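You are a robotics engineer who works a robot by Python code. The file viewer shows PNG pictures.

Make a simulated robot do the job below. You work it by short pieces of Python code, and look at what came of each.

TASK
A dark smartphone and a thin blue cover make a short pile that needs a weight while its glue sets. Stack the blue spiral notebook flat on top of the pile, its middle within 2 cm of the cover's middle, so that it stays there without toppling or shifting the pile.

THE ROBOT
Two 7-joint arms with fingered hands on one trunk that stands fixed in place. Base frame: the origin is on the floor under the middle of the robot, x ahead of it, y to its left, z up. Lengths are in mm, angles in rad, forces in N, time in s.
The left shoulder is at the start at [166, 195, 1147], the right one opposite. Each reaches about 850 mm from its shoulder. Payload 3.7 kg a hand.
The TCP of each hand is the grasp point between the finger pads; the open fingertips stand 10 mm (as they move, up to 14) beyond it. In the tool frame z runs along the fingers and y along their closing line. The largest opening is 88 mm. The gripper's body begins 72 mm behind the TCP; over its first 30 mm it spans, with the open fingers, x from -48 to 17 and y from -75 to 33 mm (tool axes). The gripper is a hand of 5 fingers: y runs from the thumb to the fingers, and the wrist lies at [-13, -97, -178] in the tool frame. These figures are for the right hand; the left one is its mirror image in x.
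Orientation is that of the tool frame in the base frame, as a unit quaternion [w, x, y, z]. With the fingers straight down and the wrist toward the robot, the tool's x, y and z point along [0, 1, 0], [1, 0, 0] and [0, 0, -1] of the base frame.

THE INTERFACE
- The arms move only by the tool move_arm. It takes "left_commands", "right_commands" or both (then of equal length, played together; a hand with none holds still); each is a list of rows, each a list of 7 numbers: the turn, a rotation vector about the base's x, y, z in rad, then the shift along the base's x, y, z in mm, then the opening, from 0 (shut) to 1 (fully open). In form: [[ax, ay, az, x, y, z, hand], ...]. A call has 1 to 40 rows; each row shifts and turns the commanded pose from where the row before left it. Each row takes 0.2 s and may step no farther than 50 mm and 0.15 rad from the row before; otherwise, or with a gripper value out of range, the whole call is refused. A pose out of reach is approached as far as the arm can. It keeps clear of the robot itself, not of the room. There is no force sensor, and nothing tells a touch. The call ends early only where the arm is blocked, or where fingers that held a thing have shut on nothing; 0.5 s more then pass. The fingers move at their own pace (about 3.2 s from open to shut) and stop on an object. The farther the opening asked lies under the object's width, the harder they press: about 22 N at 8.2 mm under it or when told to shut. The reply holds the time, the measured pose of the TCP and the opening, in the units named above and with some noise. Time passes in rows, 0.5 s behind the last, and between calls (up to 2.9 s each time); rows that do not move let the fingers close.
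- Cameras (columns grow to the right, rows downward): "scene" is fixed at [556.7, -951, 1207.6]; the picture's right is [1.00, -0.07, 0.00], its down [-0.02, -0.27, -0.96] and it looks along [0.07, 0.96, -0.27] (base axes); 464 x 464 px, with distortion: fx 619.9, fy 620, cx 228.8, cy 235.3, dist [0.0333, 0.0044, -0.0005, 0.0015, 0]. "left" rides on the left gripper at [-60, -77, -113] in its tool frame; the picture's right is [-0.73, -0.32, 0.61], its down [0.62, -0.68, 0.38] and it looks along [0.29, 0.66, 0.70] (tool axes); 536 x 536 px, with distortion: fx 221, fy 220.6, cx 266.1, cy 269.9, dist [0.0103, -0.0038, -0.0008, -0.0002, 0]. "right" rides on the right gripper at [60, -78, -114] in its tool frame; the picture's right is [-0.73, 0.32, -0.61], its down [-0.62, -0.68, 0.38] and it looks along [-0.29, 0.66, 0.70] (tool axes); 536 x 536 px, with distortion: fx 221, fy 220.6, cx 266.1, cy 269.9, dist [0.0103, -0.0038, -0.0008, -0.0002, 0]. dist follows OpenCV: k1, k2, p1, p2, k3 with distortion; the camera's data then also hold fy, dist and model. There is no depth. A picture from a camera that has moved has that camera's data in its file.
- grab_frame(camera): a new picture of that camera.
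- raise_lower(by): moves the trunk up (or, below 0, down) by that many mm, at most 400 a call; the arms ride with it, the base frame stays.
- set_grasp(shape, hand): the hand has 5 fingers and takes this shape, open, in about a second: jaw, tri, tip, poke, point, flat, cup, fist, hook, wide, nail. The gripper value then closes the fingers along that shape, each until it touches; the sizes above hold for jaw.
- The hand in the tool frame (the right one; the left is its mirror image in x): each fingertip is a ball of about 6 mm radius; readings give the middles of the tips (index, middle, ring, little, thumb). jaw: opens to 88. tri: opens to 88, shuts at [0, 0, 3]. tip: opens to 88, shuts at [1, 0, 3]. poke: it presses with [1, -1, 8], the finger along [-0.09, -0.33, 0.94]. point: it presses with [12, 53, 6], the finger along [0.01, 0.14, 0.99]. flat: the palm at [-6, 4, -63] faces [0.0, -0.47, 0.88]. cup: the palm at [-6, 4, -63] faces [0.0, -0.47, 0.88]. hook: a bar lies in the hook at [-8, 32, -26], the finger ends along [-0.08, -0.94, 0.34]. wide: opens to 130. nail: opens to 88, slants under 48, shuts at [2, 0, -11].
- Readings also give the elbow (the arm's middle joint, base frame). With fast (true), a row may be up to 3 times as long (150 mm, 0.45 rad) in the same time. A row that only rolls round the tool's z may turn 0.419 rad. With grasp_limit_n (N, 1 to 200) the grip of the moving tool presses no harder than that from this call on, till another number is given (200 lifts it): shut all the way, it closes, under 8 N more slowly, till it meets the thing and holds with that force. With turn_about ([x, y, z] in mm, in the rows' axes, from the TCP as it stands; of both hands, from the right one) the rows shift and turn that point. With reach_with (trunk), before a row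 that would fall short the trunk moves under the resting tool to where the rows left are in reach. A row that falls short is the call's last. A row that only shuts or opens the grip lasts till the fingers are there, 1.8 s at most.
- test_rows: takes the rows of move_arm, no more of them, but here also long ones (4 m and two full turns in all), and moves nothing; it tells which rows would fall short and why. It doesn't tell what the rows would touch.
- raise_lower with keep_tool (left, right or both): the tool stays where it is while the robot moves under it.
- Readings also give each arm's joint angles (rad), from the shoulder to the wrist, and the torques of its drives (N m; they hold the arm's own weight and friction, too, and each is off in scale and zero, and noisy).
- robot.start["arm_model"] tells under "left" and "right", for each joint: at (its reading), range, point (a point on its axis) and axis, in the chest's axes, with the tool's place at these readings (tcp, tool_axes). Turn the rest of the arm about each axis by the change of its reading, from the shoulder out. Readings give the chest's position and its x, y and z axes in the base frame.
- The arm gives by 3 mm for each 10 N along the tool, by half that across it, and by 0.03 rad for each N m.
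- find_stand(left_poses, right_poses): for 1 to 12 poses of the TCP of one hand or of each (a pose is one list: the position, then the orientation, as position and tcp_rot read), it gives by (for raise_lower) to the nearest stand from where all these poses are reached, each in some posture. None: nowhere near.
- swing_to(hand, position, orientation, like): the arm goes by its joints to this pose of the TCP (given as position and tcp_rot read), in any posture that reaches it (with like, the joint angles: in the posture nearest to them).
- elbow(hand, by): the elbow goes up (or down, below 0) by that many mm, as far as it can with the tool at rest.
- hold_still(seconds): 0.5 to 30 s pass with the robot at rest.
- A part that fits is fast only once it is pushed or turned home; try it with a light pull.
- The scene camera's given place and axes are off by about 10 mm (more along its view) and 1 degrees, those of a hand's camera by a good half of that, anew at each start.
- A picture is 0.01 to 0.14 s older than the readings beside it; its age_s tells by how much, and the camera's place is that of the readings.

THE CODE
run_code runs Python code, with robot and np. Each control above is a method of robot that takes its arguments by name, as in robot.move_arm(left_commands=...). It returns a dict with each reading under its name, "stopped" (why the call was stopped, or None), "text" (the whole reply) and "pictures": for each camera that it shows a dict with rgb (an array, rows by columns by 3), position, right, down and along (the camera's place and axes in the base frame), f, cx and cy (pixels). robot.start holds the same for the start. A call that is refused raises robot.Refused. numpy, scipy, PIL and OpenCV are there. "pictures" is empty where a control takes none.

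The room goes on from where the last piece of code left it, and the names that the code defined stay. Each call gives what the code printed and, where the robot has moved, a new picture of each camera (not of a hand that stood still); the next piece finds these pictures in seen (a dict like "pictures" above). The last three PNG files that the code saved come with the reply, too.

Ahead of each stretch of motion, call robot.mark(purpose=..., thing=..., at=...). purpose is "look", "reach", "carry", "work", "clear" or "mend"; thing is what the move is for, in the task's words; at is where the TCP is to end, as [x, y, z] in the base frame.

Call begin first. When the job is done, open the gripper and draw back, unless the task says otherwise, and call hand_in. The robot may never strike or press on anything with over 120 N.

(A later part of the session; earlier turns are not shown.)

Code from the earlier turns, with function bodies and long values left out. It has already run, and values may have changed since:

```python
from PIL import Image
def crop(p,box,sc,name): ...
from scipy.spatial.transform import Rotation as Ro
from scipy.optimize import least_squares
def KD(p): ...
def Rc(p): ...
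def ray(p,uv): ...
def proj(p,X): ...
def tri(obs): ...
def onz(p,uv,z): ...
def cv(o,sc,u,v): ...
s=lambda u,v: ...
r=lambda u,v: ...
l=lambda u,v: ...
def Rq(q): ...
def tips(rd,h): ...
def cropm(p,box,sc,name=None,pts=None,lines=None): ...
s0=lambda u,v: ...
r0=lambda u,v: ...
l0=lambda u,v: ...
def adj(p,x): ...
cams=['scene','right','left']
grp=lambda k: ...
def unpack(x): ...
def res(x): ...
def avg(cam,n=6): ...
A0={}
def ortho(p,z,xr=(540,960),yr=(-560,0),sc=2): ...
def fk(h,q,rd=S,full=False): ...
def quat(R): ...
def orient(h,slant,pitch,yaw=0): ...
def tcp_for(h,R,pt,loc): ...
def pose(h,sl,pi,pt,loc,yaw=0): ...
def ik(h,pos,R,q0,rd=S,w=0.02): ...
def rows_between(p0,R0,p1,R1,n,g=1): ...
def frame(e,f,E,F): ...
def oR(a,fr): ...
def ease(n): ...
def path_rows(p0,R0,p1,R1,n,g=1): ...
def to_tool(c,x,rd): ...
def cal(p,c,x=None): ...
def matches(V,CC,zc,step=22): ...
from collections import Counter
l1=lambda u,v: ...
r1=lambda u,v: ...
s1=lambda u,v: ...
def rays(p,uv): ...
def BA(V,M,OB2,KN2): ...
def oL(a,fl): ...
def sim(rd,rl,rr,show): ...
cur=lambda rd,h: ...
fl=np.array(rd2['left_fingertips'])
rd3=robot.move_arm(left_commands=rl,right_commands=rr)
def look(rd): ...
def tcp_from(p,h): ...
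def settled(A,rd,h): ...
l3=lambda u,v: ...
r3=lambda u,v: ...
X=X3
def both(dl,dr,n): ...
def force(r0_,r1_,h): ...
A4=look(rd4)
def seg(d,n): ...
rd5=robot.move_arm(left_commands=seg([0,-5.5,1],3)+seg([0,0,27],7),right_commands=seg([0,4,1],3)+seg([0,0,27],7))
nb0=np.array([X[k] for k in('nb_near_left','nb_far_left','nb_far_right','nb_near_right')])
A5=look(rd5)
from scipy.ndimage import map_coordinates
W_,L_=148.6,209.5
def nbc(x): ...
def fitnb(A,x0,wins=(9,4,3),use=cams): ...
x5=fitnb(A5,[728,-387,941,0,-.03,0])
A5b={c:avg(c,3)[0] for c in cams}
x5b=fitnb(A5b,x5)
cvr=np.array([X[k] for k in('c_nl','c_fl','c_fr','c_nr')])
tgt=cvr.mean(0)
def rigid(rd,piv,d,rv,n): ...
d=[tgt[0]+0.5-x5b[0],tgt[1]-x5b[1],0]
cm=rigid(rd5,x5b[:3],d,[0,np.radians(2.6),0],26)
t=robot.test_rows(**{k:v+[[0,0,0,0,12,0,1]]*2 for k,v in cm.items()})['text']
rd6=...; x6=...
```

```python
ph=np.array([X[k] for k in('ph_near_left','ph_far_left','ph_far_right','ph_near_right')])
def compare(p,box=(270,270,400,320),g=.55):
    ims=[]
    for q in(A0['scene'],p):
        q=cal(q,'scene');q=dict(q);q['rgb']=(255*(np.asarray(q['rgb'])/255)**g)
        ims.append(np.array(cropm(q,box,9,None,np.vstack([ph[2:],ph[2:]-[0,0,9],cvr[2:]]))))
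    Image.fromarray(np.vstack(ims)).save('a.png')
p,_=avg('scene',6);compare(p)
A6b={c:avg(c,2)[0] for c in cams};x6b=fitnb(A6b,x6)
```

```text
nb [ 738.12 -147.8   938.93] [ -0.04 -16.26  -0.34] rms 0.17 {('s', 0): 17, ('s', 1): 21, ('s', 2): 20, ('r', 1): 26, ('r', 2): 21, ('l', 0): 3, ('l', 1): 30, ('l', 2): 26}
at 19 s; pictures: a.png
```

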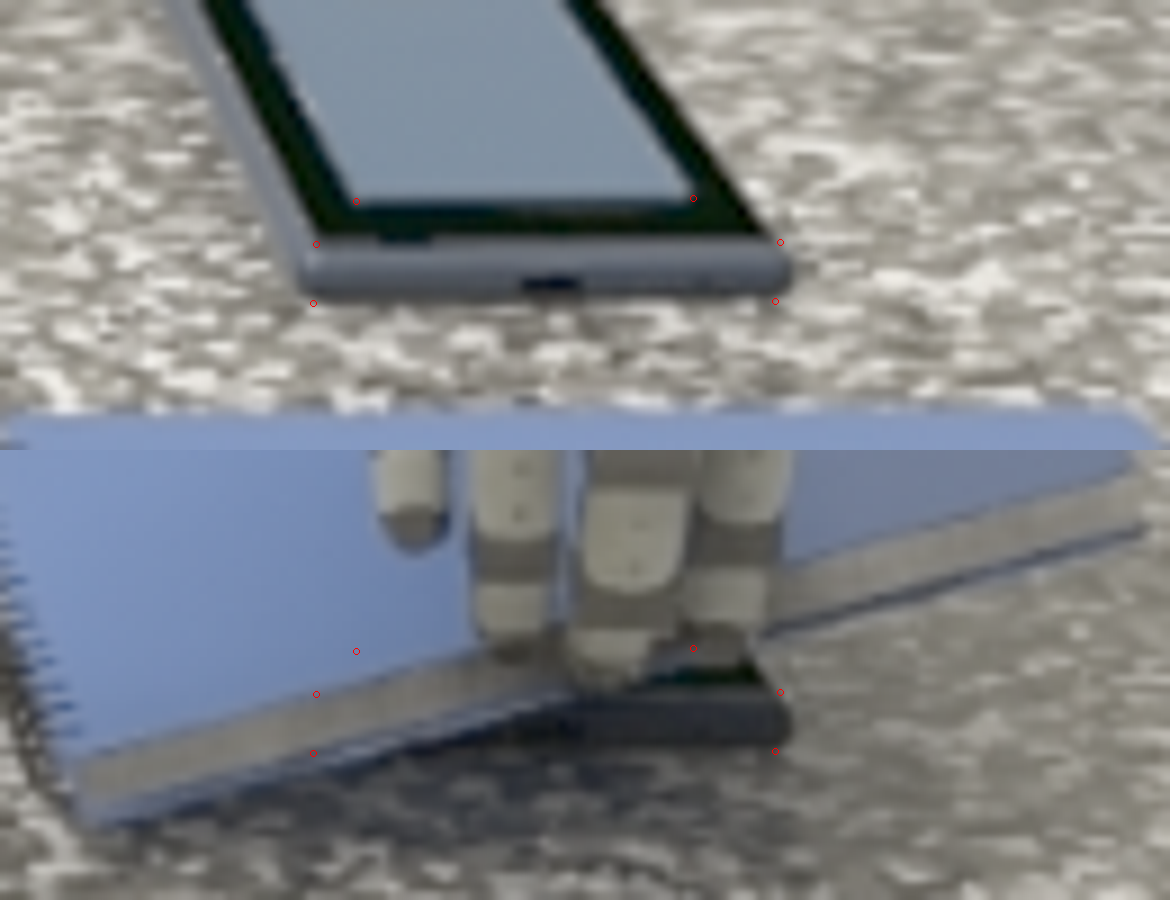

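```python
st=[(0.2,-1),(0.3,-1.7),(0.4,-1.8),(0.7,-1.7),(0.7,-1.6),(0.5,-1.5),(0.4,-1.4),(0.3,-1.3),(0.2,-1.0)]
rows=[[0,0,0,a,0.1,b,1] for a,b in st]
robot.mark(purpose='carry',thing='blue spiral notebook',at=[753.5,-213.5,950])
rd7=robot.move_arm(left_commands=rows,right_commands=rows);print(rd7['text'])
A7={c:avg(c,3)[0] for c in cams}
for h in('left','right'): print(h,tips(rd7,h)[:4],force(rd6,rd7,h)[0])
x7=fitnb(A7,np.r_[742,-147,927,0,-.06,0]);compare(A7['scene'])
```

```text
t: 21.4
left_position: [721.2, -78.9, 1001.4]
left_tcp_rot: [0.144, 0.175, 0.782, -0.581]
left_finger_gap: 0.0
left_shape: flat
left_fingertips: [[-10.8, 79.1, -18.6], [8.5, 89.3, -16.5], [27.1, 82.4, -20.7], [46.4, 64.9, -32.0], [-33.1, 47.0, -39.4]]
left_joint angles: [2.285, 0.545, -1.419, 1.756, 1.571, -1.005, 2.548]
left_joint torques: [24.66, -3.89, 7.92, 1.57, 0.97, 3.08, -0.09]
left_elbow: [529.5, 340.3, 1075.1]
right_position: [754.5, -212.0, 950.7]
right_tcp_rot: [-0.217, 0.975, -0.043, 0.023]
right_finger_gap: 85.5
right_shape: jaw
right_fingertips: [[5.2, 48.2, 3.7], [-9.7, 50.5, 3.0], [-23.6, 50.8, -0.8], [-35.8, 48.3, -15.4], [0.1, -50.6, 1.6]]
right_joint angles: [-0.401, 2.494, 1.068, 1.477, 1.819, -1.567, 2.379]
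right_joint torques: [18.83, 7.03, 10.05, -0.59, 1.63, 1.37, -0.12]
right_elbow: [486.5, -373.5, 1181.5]
left joints allow a turn about the tool's z of: [6.283, -1.571]
right joints allow a turn about the tool's z of: [0.524, -4.189]
trunk travel left (down, up): [-89.0, 326.0]
chest position: [216.2, 0.0, 1072.9]
chest axes: [[0.783, 0.0001, -0.6221], [0.0, 1.0, 0.0001], [0.6221, -0.0001, 0.783]]
left [[765.35 -41.34 943.44]
 [752.58 -38.61 925.83]
 [732.75 -34.42 924.97]
 [707.47 -26.16 934.92]] [-0.86  0.22 -0.04]
right [[ 756.35 -254.41  927.  ]
 [ 741.31 -255.38  926.26]
 [ 727.21 -255.95  929.21]
 [ 714.32 -258.7   943.16]] [ 0.13  0.78 -1.  ]
nb [ 742.96 -145.98  929.15] [-0.05 -3.6  -0.03] rms 0.14 {('s', 0): 16, ('s', 1): 22, ('s', 2): 20, ('r', 1): 27, ('r', 2): 20, ('l', 0): 6, ('l', 1): 30, ('l', 2): 26}
at 21 s; pictures: scene, right, left, a.png
```

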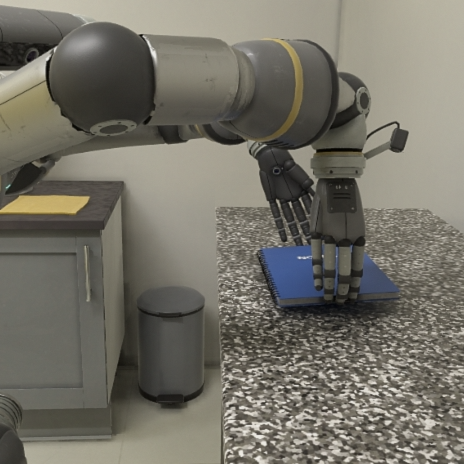

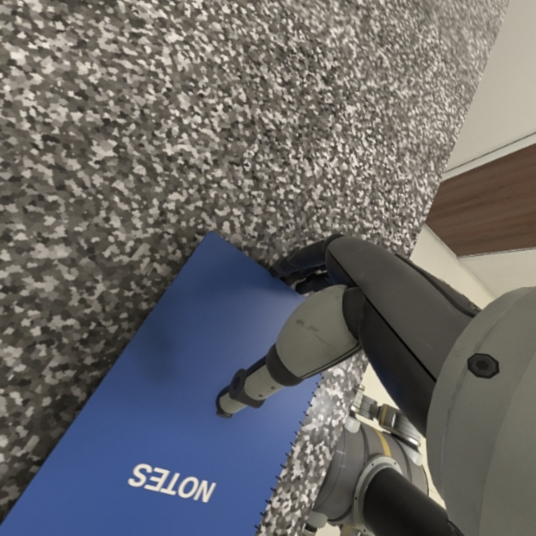

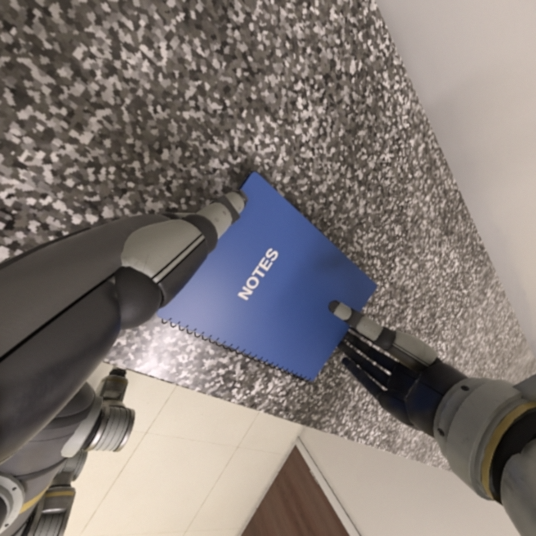

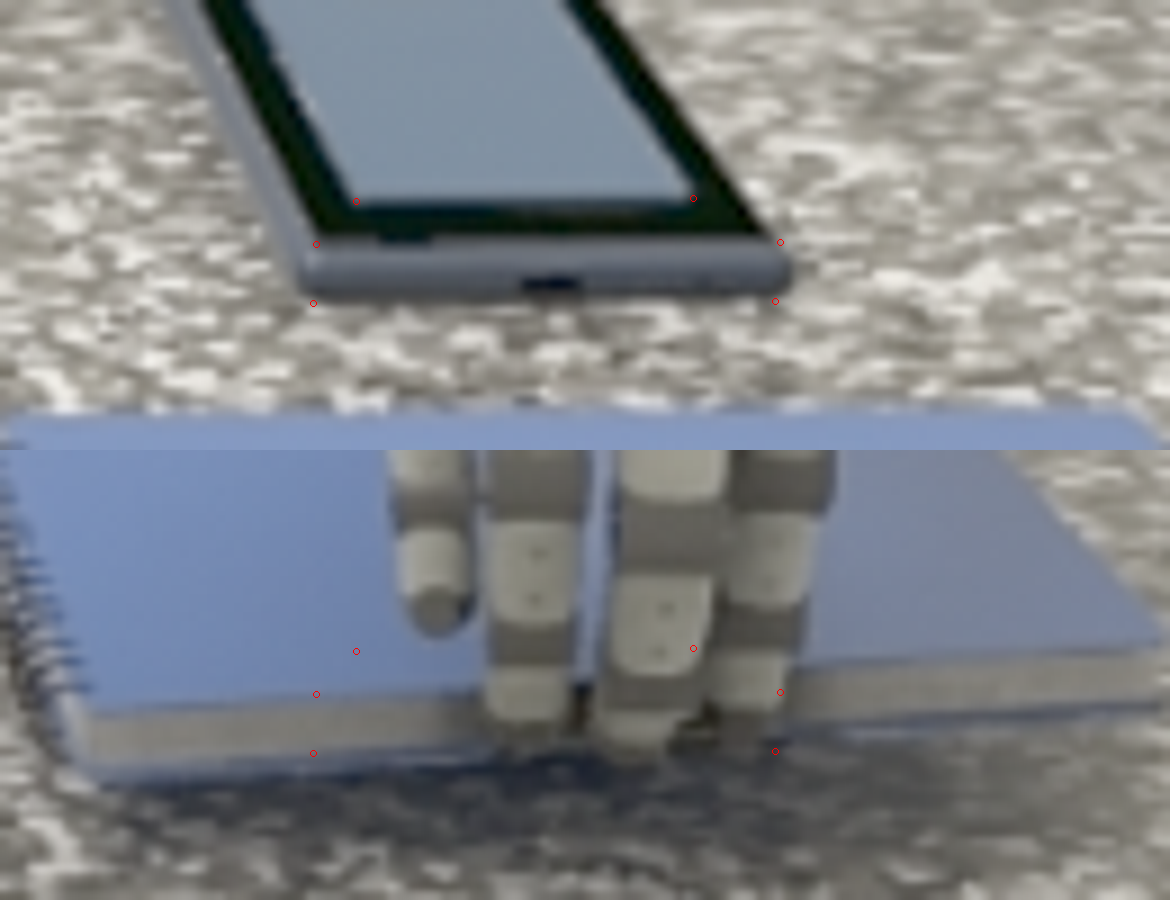

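```python
t=robot.test_rows(left_commands=[[0,0,0,0,0,0,1]],right_commands=[[0,0,0,0,0,0,1]])
pre={}
for h,free,ii in(('left',fl,[1,2]),('right',np.array(rd7['right_fingertips']),[0,1])):
    c=np.array(t[h+' fingertips at the last pose, as now bent (base frame)'])
    bend=(np.array(rd7[h+'_fingertips'])-free)@Rq(rd7[h+'_tcp_rot']).T
    pre[h]=(tips(rd7,h)-c+bend)[ii].mean(0);print(h,(tips(rd7,h)-c)[ii],bend[ii],pre[h])
a=float(np.clip(pre['left'][1]+.5,7,13));b=float(np.clip(-pre['right'][1]+1.5,5,9));print(a,b)
robot.mark(purpose='carry',thing='blue spiral notebook',at=[754.5,-212,948])
robot.move_arm(left_commands=seg([.3,0,-2.7],3),right_commands=seg([.3,0,-2.7],3))
robot.mark(purpose='clear',thing='blue spiral notebook',at=[754.5,-224,948])
rd8=robot.move_arm(left_commands=[[0,0,0,0,a/6,-.3,1]]*6+seg([0,12,0],4),right_commands=[[0,0,0,0,-b/6,-.15,1]]*6+seg([0,-12,0],4));print(rd8['text'])
A8={c:avg(c,3)[0] for c in cams}
for h in('left','right'): print(h,tips(rd8,h)[:4])
x8=fitnb(A8,np.r_[743,-146,926.5,0,0,0]);compare(A8['scene'],(270,262,410,322))
```

```text
left [[ 1.58  8.39 -1.17]
 [ 1.75  8.58 -0.03]] [[ 0.48  0.32 -0.  ]
 [ 1.68  4.76 -1.87]] [ 2.75 11.03 -1.53]
right [[ 0.35 -4.41 -0.  ]
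 [-0.69 -4.38  0.26]] [[0. 0. 0.]
 [0. 0. 0.]] [-0.17 -4.4   0.13]
11.528162239641105 5.8983647504429655
t: 25.0
left_position: [719.7, -60.8, 998.2]
left_tcp_rot: [0.143, 0.178, 0.773, -0.593]
left_finger_gap: 0.0
left_shape: flat
left_fingertips: [[-9.3, 77.3, -15.9], [8.3, 86.7, -13.8], [27.1, 82.4, -20.7], [46.4, 64.9, -32.0], [-33.1, 47.0, -39.4]]
left_joint angles: [2.251, 0.602, -1.396, 1.785, 1.593, -0.986, 2.496]
left_joint torques: [23.59, 0.04, 6.73, -0.3, -0.05, 0.69, -0.08]
left_elbow: [523.9, 359.7, 1066.9]
right_position: [754.0, -226.3, 947.5]
right_tcp_rot: [-0.223, 0.974, -0.041, 0.018]
right_finger_gap: 85.5
right_shape: jaw
right_fingertips: [[3.7, 39.4, 5.5], [-8.7, 49.9, 3.4], [-23.1, 51.0, 0.1], [-35.8, 48.3, -15.4], [0.1, -50.6, 1.6]]
right_joint angles: [-0.403, 2.466, 1.056, 1.471, 1.819, -1.559, 2.342]
right_joint torques: [18.98, 2.62, 6.55, -2.4, 0.01, -0.2, 0.04]
right_elbow: [482.7, -383.9, 1178.2]
left joints allow a turn about the tool's z of: [6.283, -1.571]
right joints allow a turn about the tool's z of: [0.698, -4.189]
trunk travel left (down, up): [-89.0, 326.0]
chest position: [216.1, 0.1, 1072.9]
chest axes: [[0.7831, -0.0001, -0.6219], [0.0, 1.0, -0.0001], [0.6219, 0.0, 0.7831]]
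left [[762.21 -28.3  939.45]
 [750.64 -26.27 923.19]
 [731.82 -18.63 920.56]
 [706.64  -9.77 930.27]]
right [[ 755.15 -259.6   925.45]
 [ 741.93 -268.84  922.55]
 [ 727.34 -269.99  924.8 ]
 [ 714.05 -273.15  939.71]]
nb [ 741.56 -145.4   926.68] [-0.39 -0.    1.11] rms 0.47 {('s', 0): 19, ('s', 1): 18, ('s', 2): 18, ('r', 1): 26, ('r', 2): 19, ('l', 0): 30, ('l', 1): 30, ('l', 2): 26}
at 25 s; pictures: scene, right, left, a.png
```

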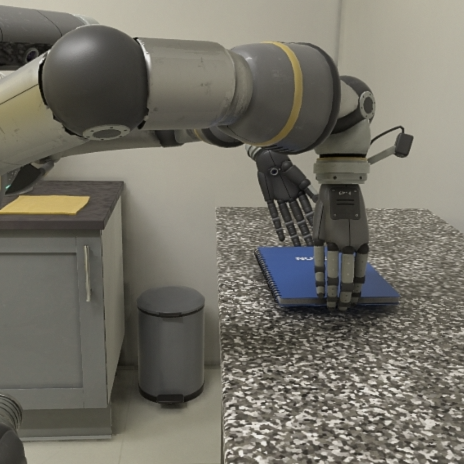

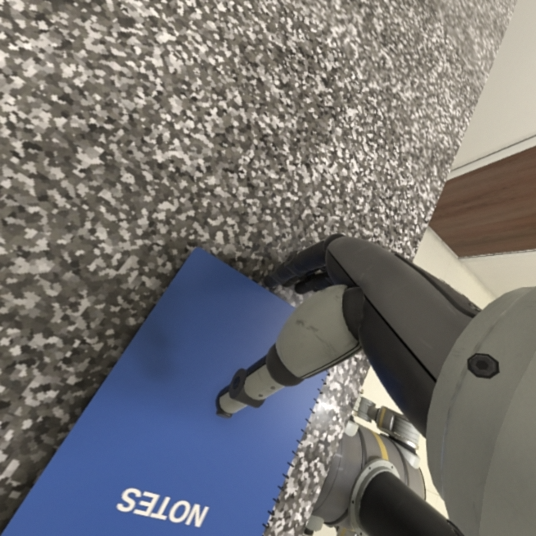

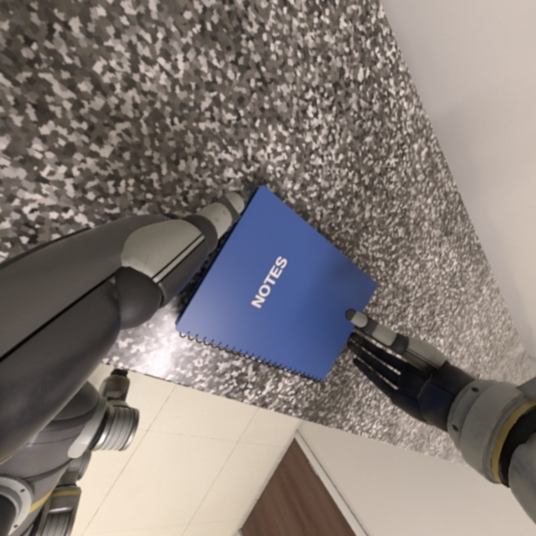

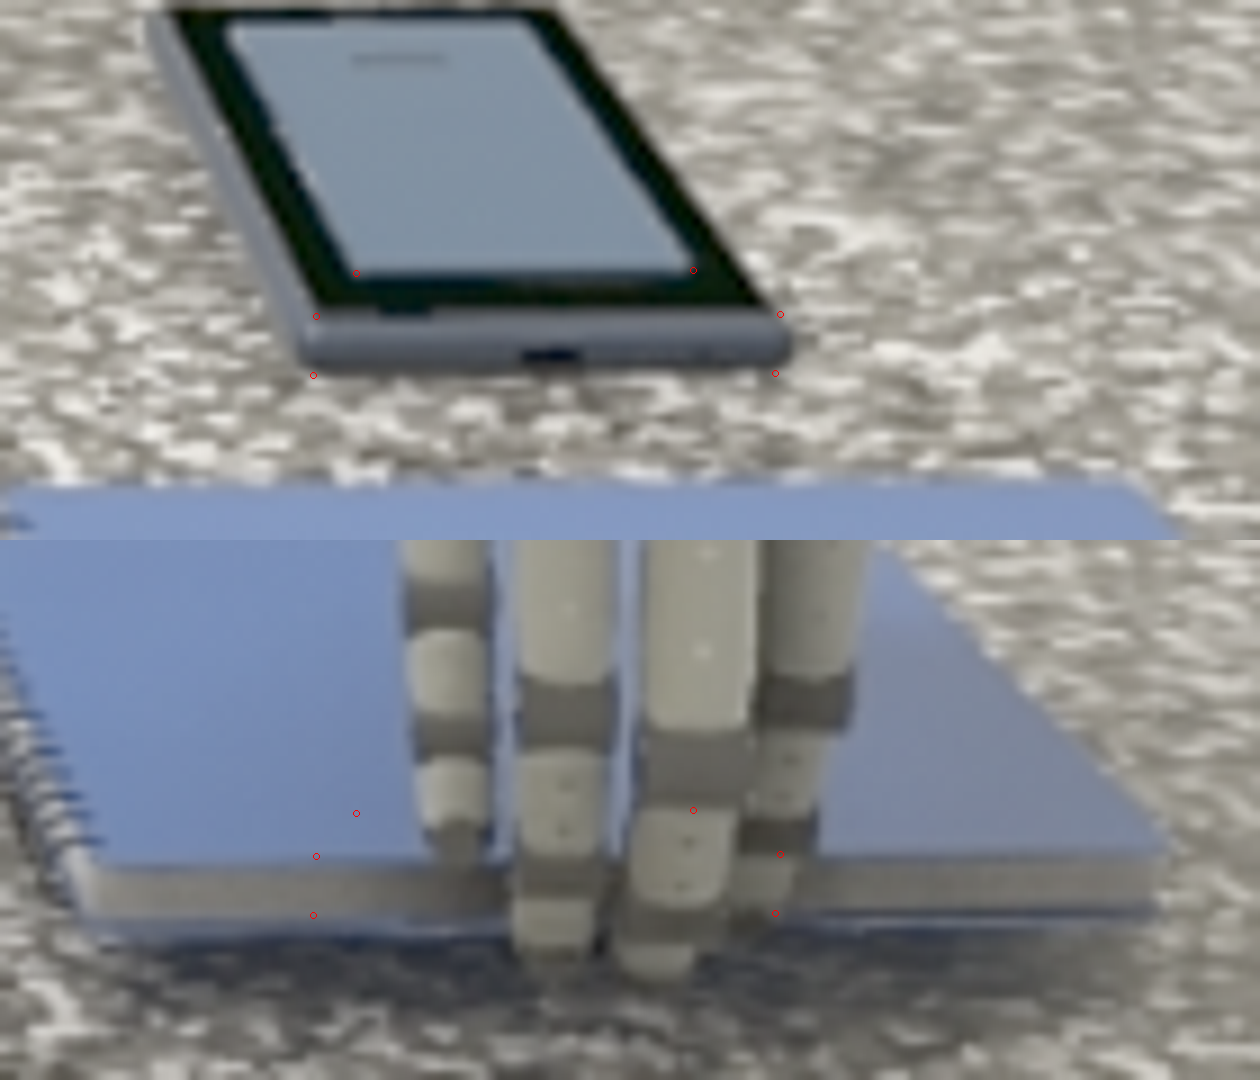

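```python
e=ease(9)
def away(sg):
    pts=np.c_[-100*e**2,sg*95*(1-(1-e)**1.6),110*e**1.5]
    return [[0,0,0,*d,1] for d in np.diff(pts,axis=0)]
t=robot.test_rows(left_commands=away(1),right_commands=away(-1))['text'];print(t)
if t.startswith('every row'):
    robot.mark(purpose='clear',thing='blue spiral notebook',at=[654,-321,1057])
    rd9=robot.move_arm(left_commands=away(1),right_commands=away(-1));print(rd9['text'])
    A9={c:avg(c,4)[0] for c in cams}
    x9=fitnb(A9,x8);print('offset',x9[:2]-tgt[:2],np.linalg.norm(x9[:2]-tgt[:2]));compare(A9['scene'],(250,245,410,322))
```

```text
every row is in reach
left fingertips at the last pose, as now bent (base frame): [[662.0, 67.0, 1050.0], [651.0, 69.0, 1034.0], [631.0, 76.0, 1031.0], [607.0, 85.0, 1041.0], [671.0, 79.0, 1093.0]]
right fingertips at the last pose, as now bent (base frame): [[656.0, -354.0, 1036.0], [642.0, -363.0, 1032.0], [628.0, -365.0, 1035.0], [614.0, -368.0, 1051.0], [658.0, -276.0, 1079.0]]
t: 27.3
left_position: [619.1, 35.2, 1108.9]
left_tcp_rot: [0.143, 0.177, 0.772, -0.593]
left_finger_gap: 0.0
left_shape: flat
left_fingertips: [[-9.1, 77.6, -16.9], [8.8, 88.6, -16.2], [27.1, 82.4, -20.7], [46.4, 64.9, -32.0], [-33.1, 47.0, -39.4]]
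left_joint angles: [2.436, 0.93, -1.234, 2.089, 1.873, -1.175, 2.55]
left_joint torques: [17.65, -1.26, 5.34, -2.22, -0.17, 0.68, -0.07]
left_elbow: [445.1, 445.8, 1113.7]
right_position: [654.3, -319.5, 1057.5]
right_tcp_rot: [-0.223, 0.974, -0.043, 0.02]
right_finger_gap: 87.1
right_shape: jaw
right_fingertips: [[5.3, 46.1, 3.2], [-8.7, 49.9, 3.4], [-23.1, 51.0, 0.1], [-35.8, 48.3, -15.4], [0.1, -50.6, 1.6]]
right_joint angles: [-0.031, 2.15, 0.995, 1.702, 1.864, -1.81, 2.238]
right_joint torques: [12.29, 7.98, 6.48, -3.44, -0.03, -0.21, -0.03]
right_elbow: [373.7, -460.3, 1208.0]
left joints allow a turn about the tool's z of: [6.283, -1.396]
right joints allow a turn about the tool's z of: [1.396, -4.189]
trunk travel left (down, up): [-89.0, 326.0]
chest position: [215.3, -0.4, 1073.5]
chest axes: [[0.7854, -0.0001, -0.619], [0.0, 1.0, -0.0001], [0.619, 0.0001, 0.7854]]
nb [ 742.62 -145.34  926.07] [0.04 0.18 1.39] rms 0.28 {('s', 0): 30, ('s', 1): 30, ('s', 2): 30, ('r', 1): 3, ('r', 2): 30, ('l', 0): 30, ('l', 1): 30, ('l', 2): 30}
offset [3.17 1.39] 3.459880792766856
at 27 s; pictures: scene, right, left, a.png
```

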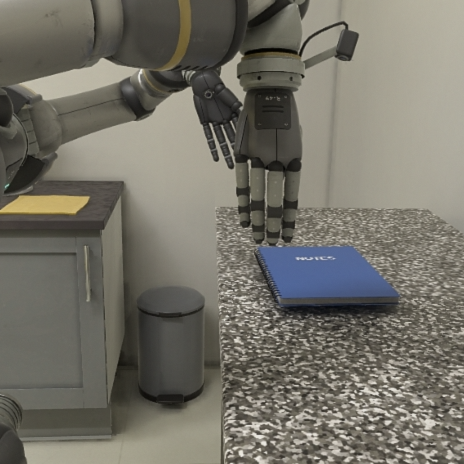

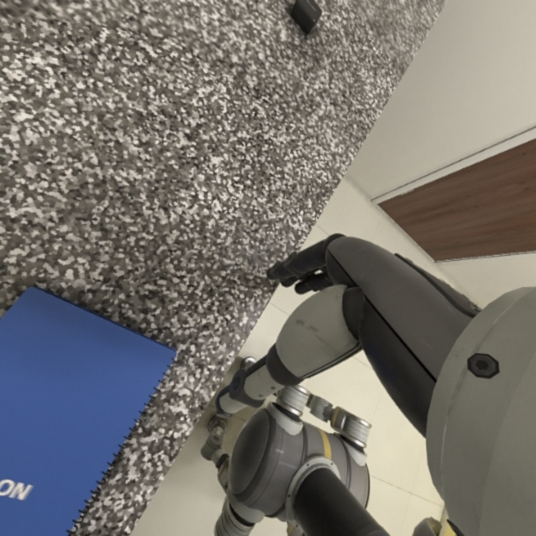

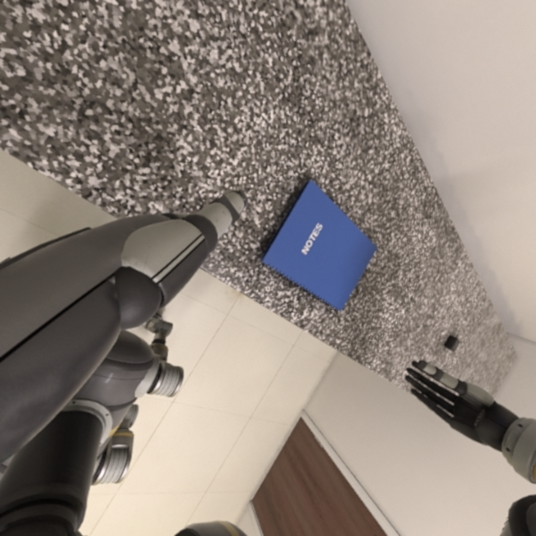

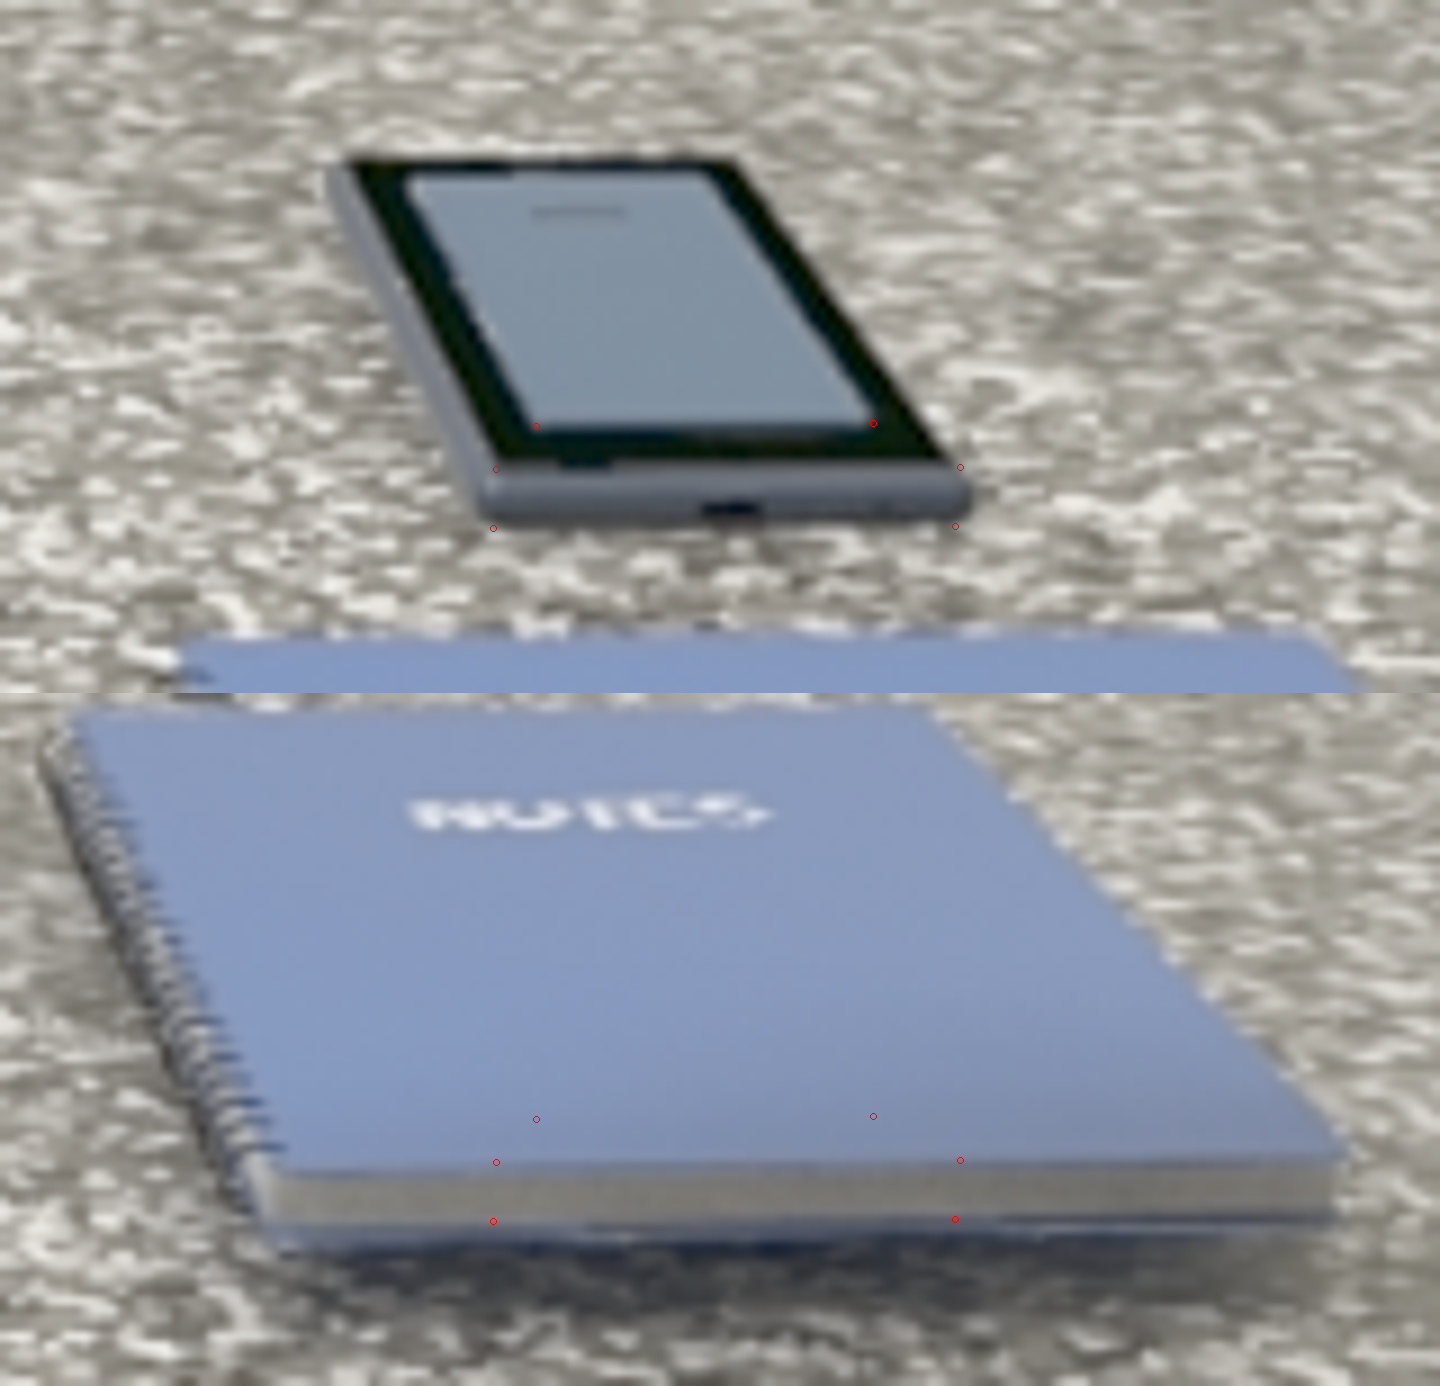

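Request:
hand_in()

```text
Handed in.
```

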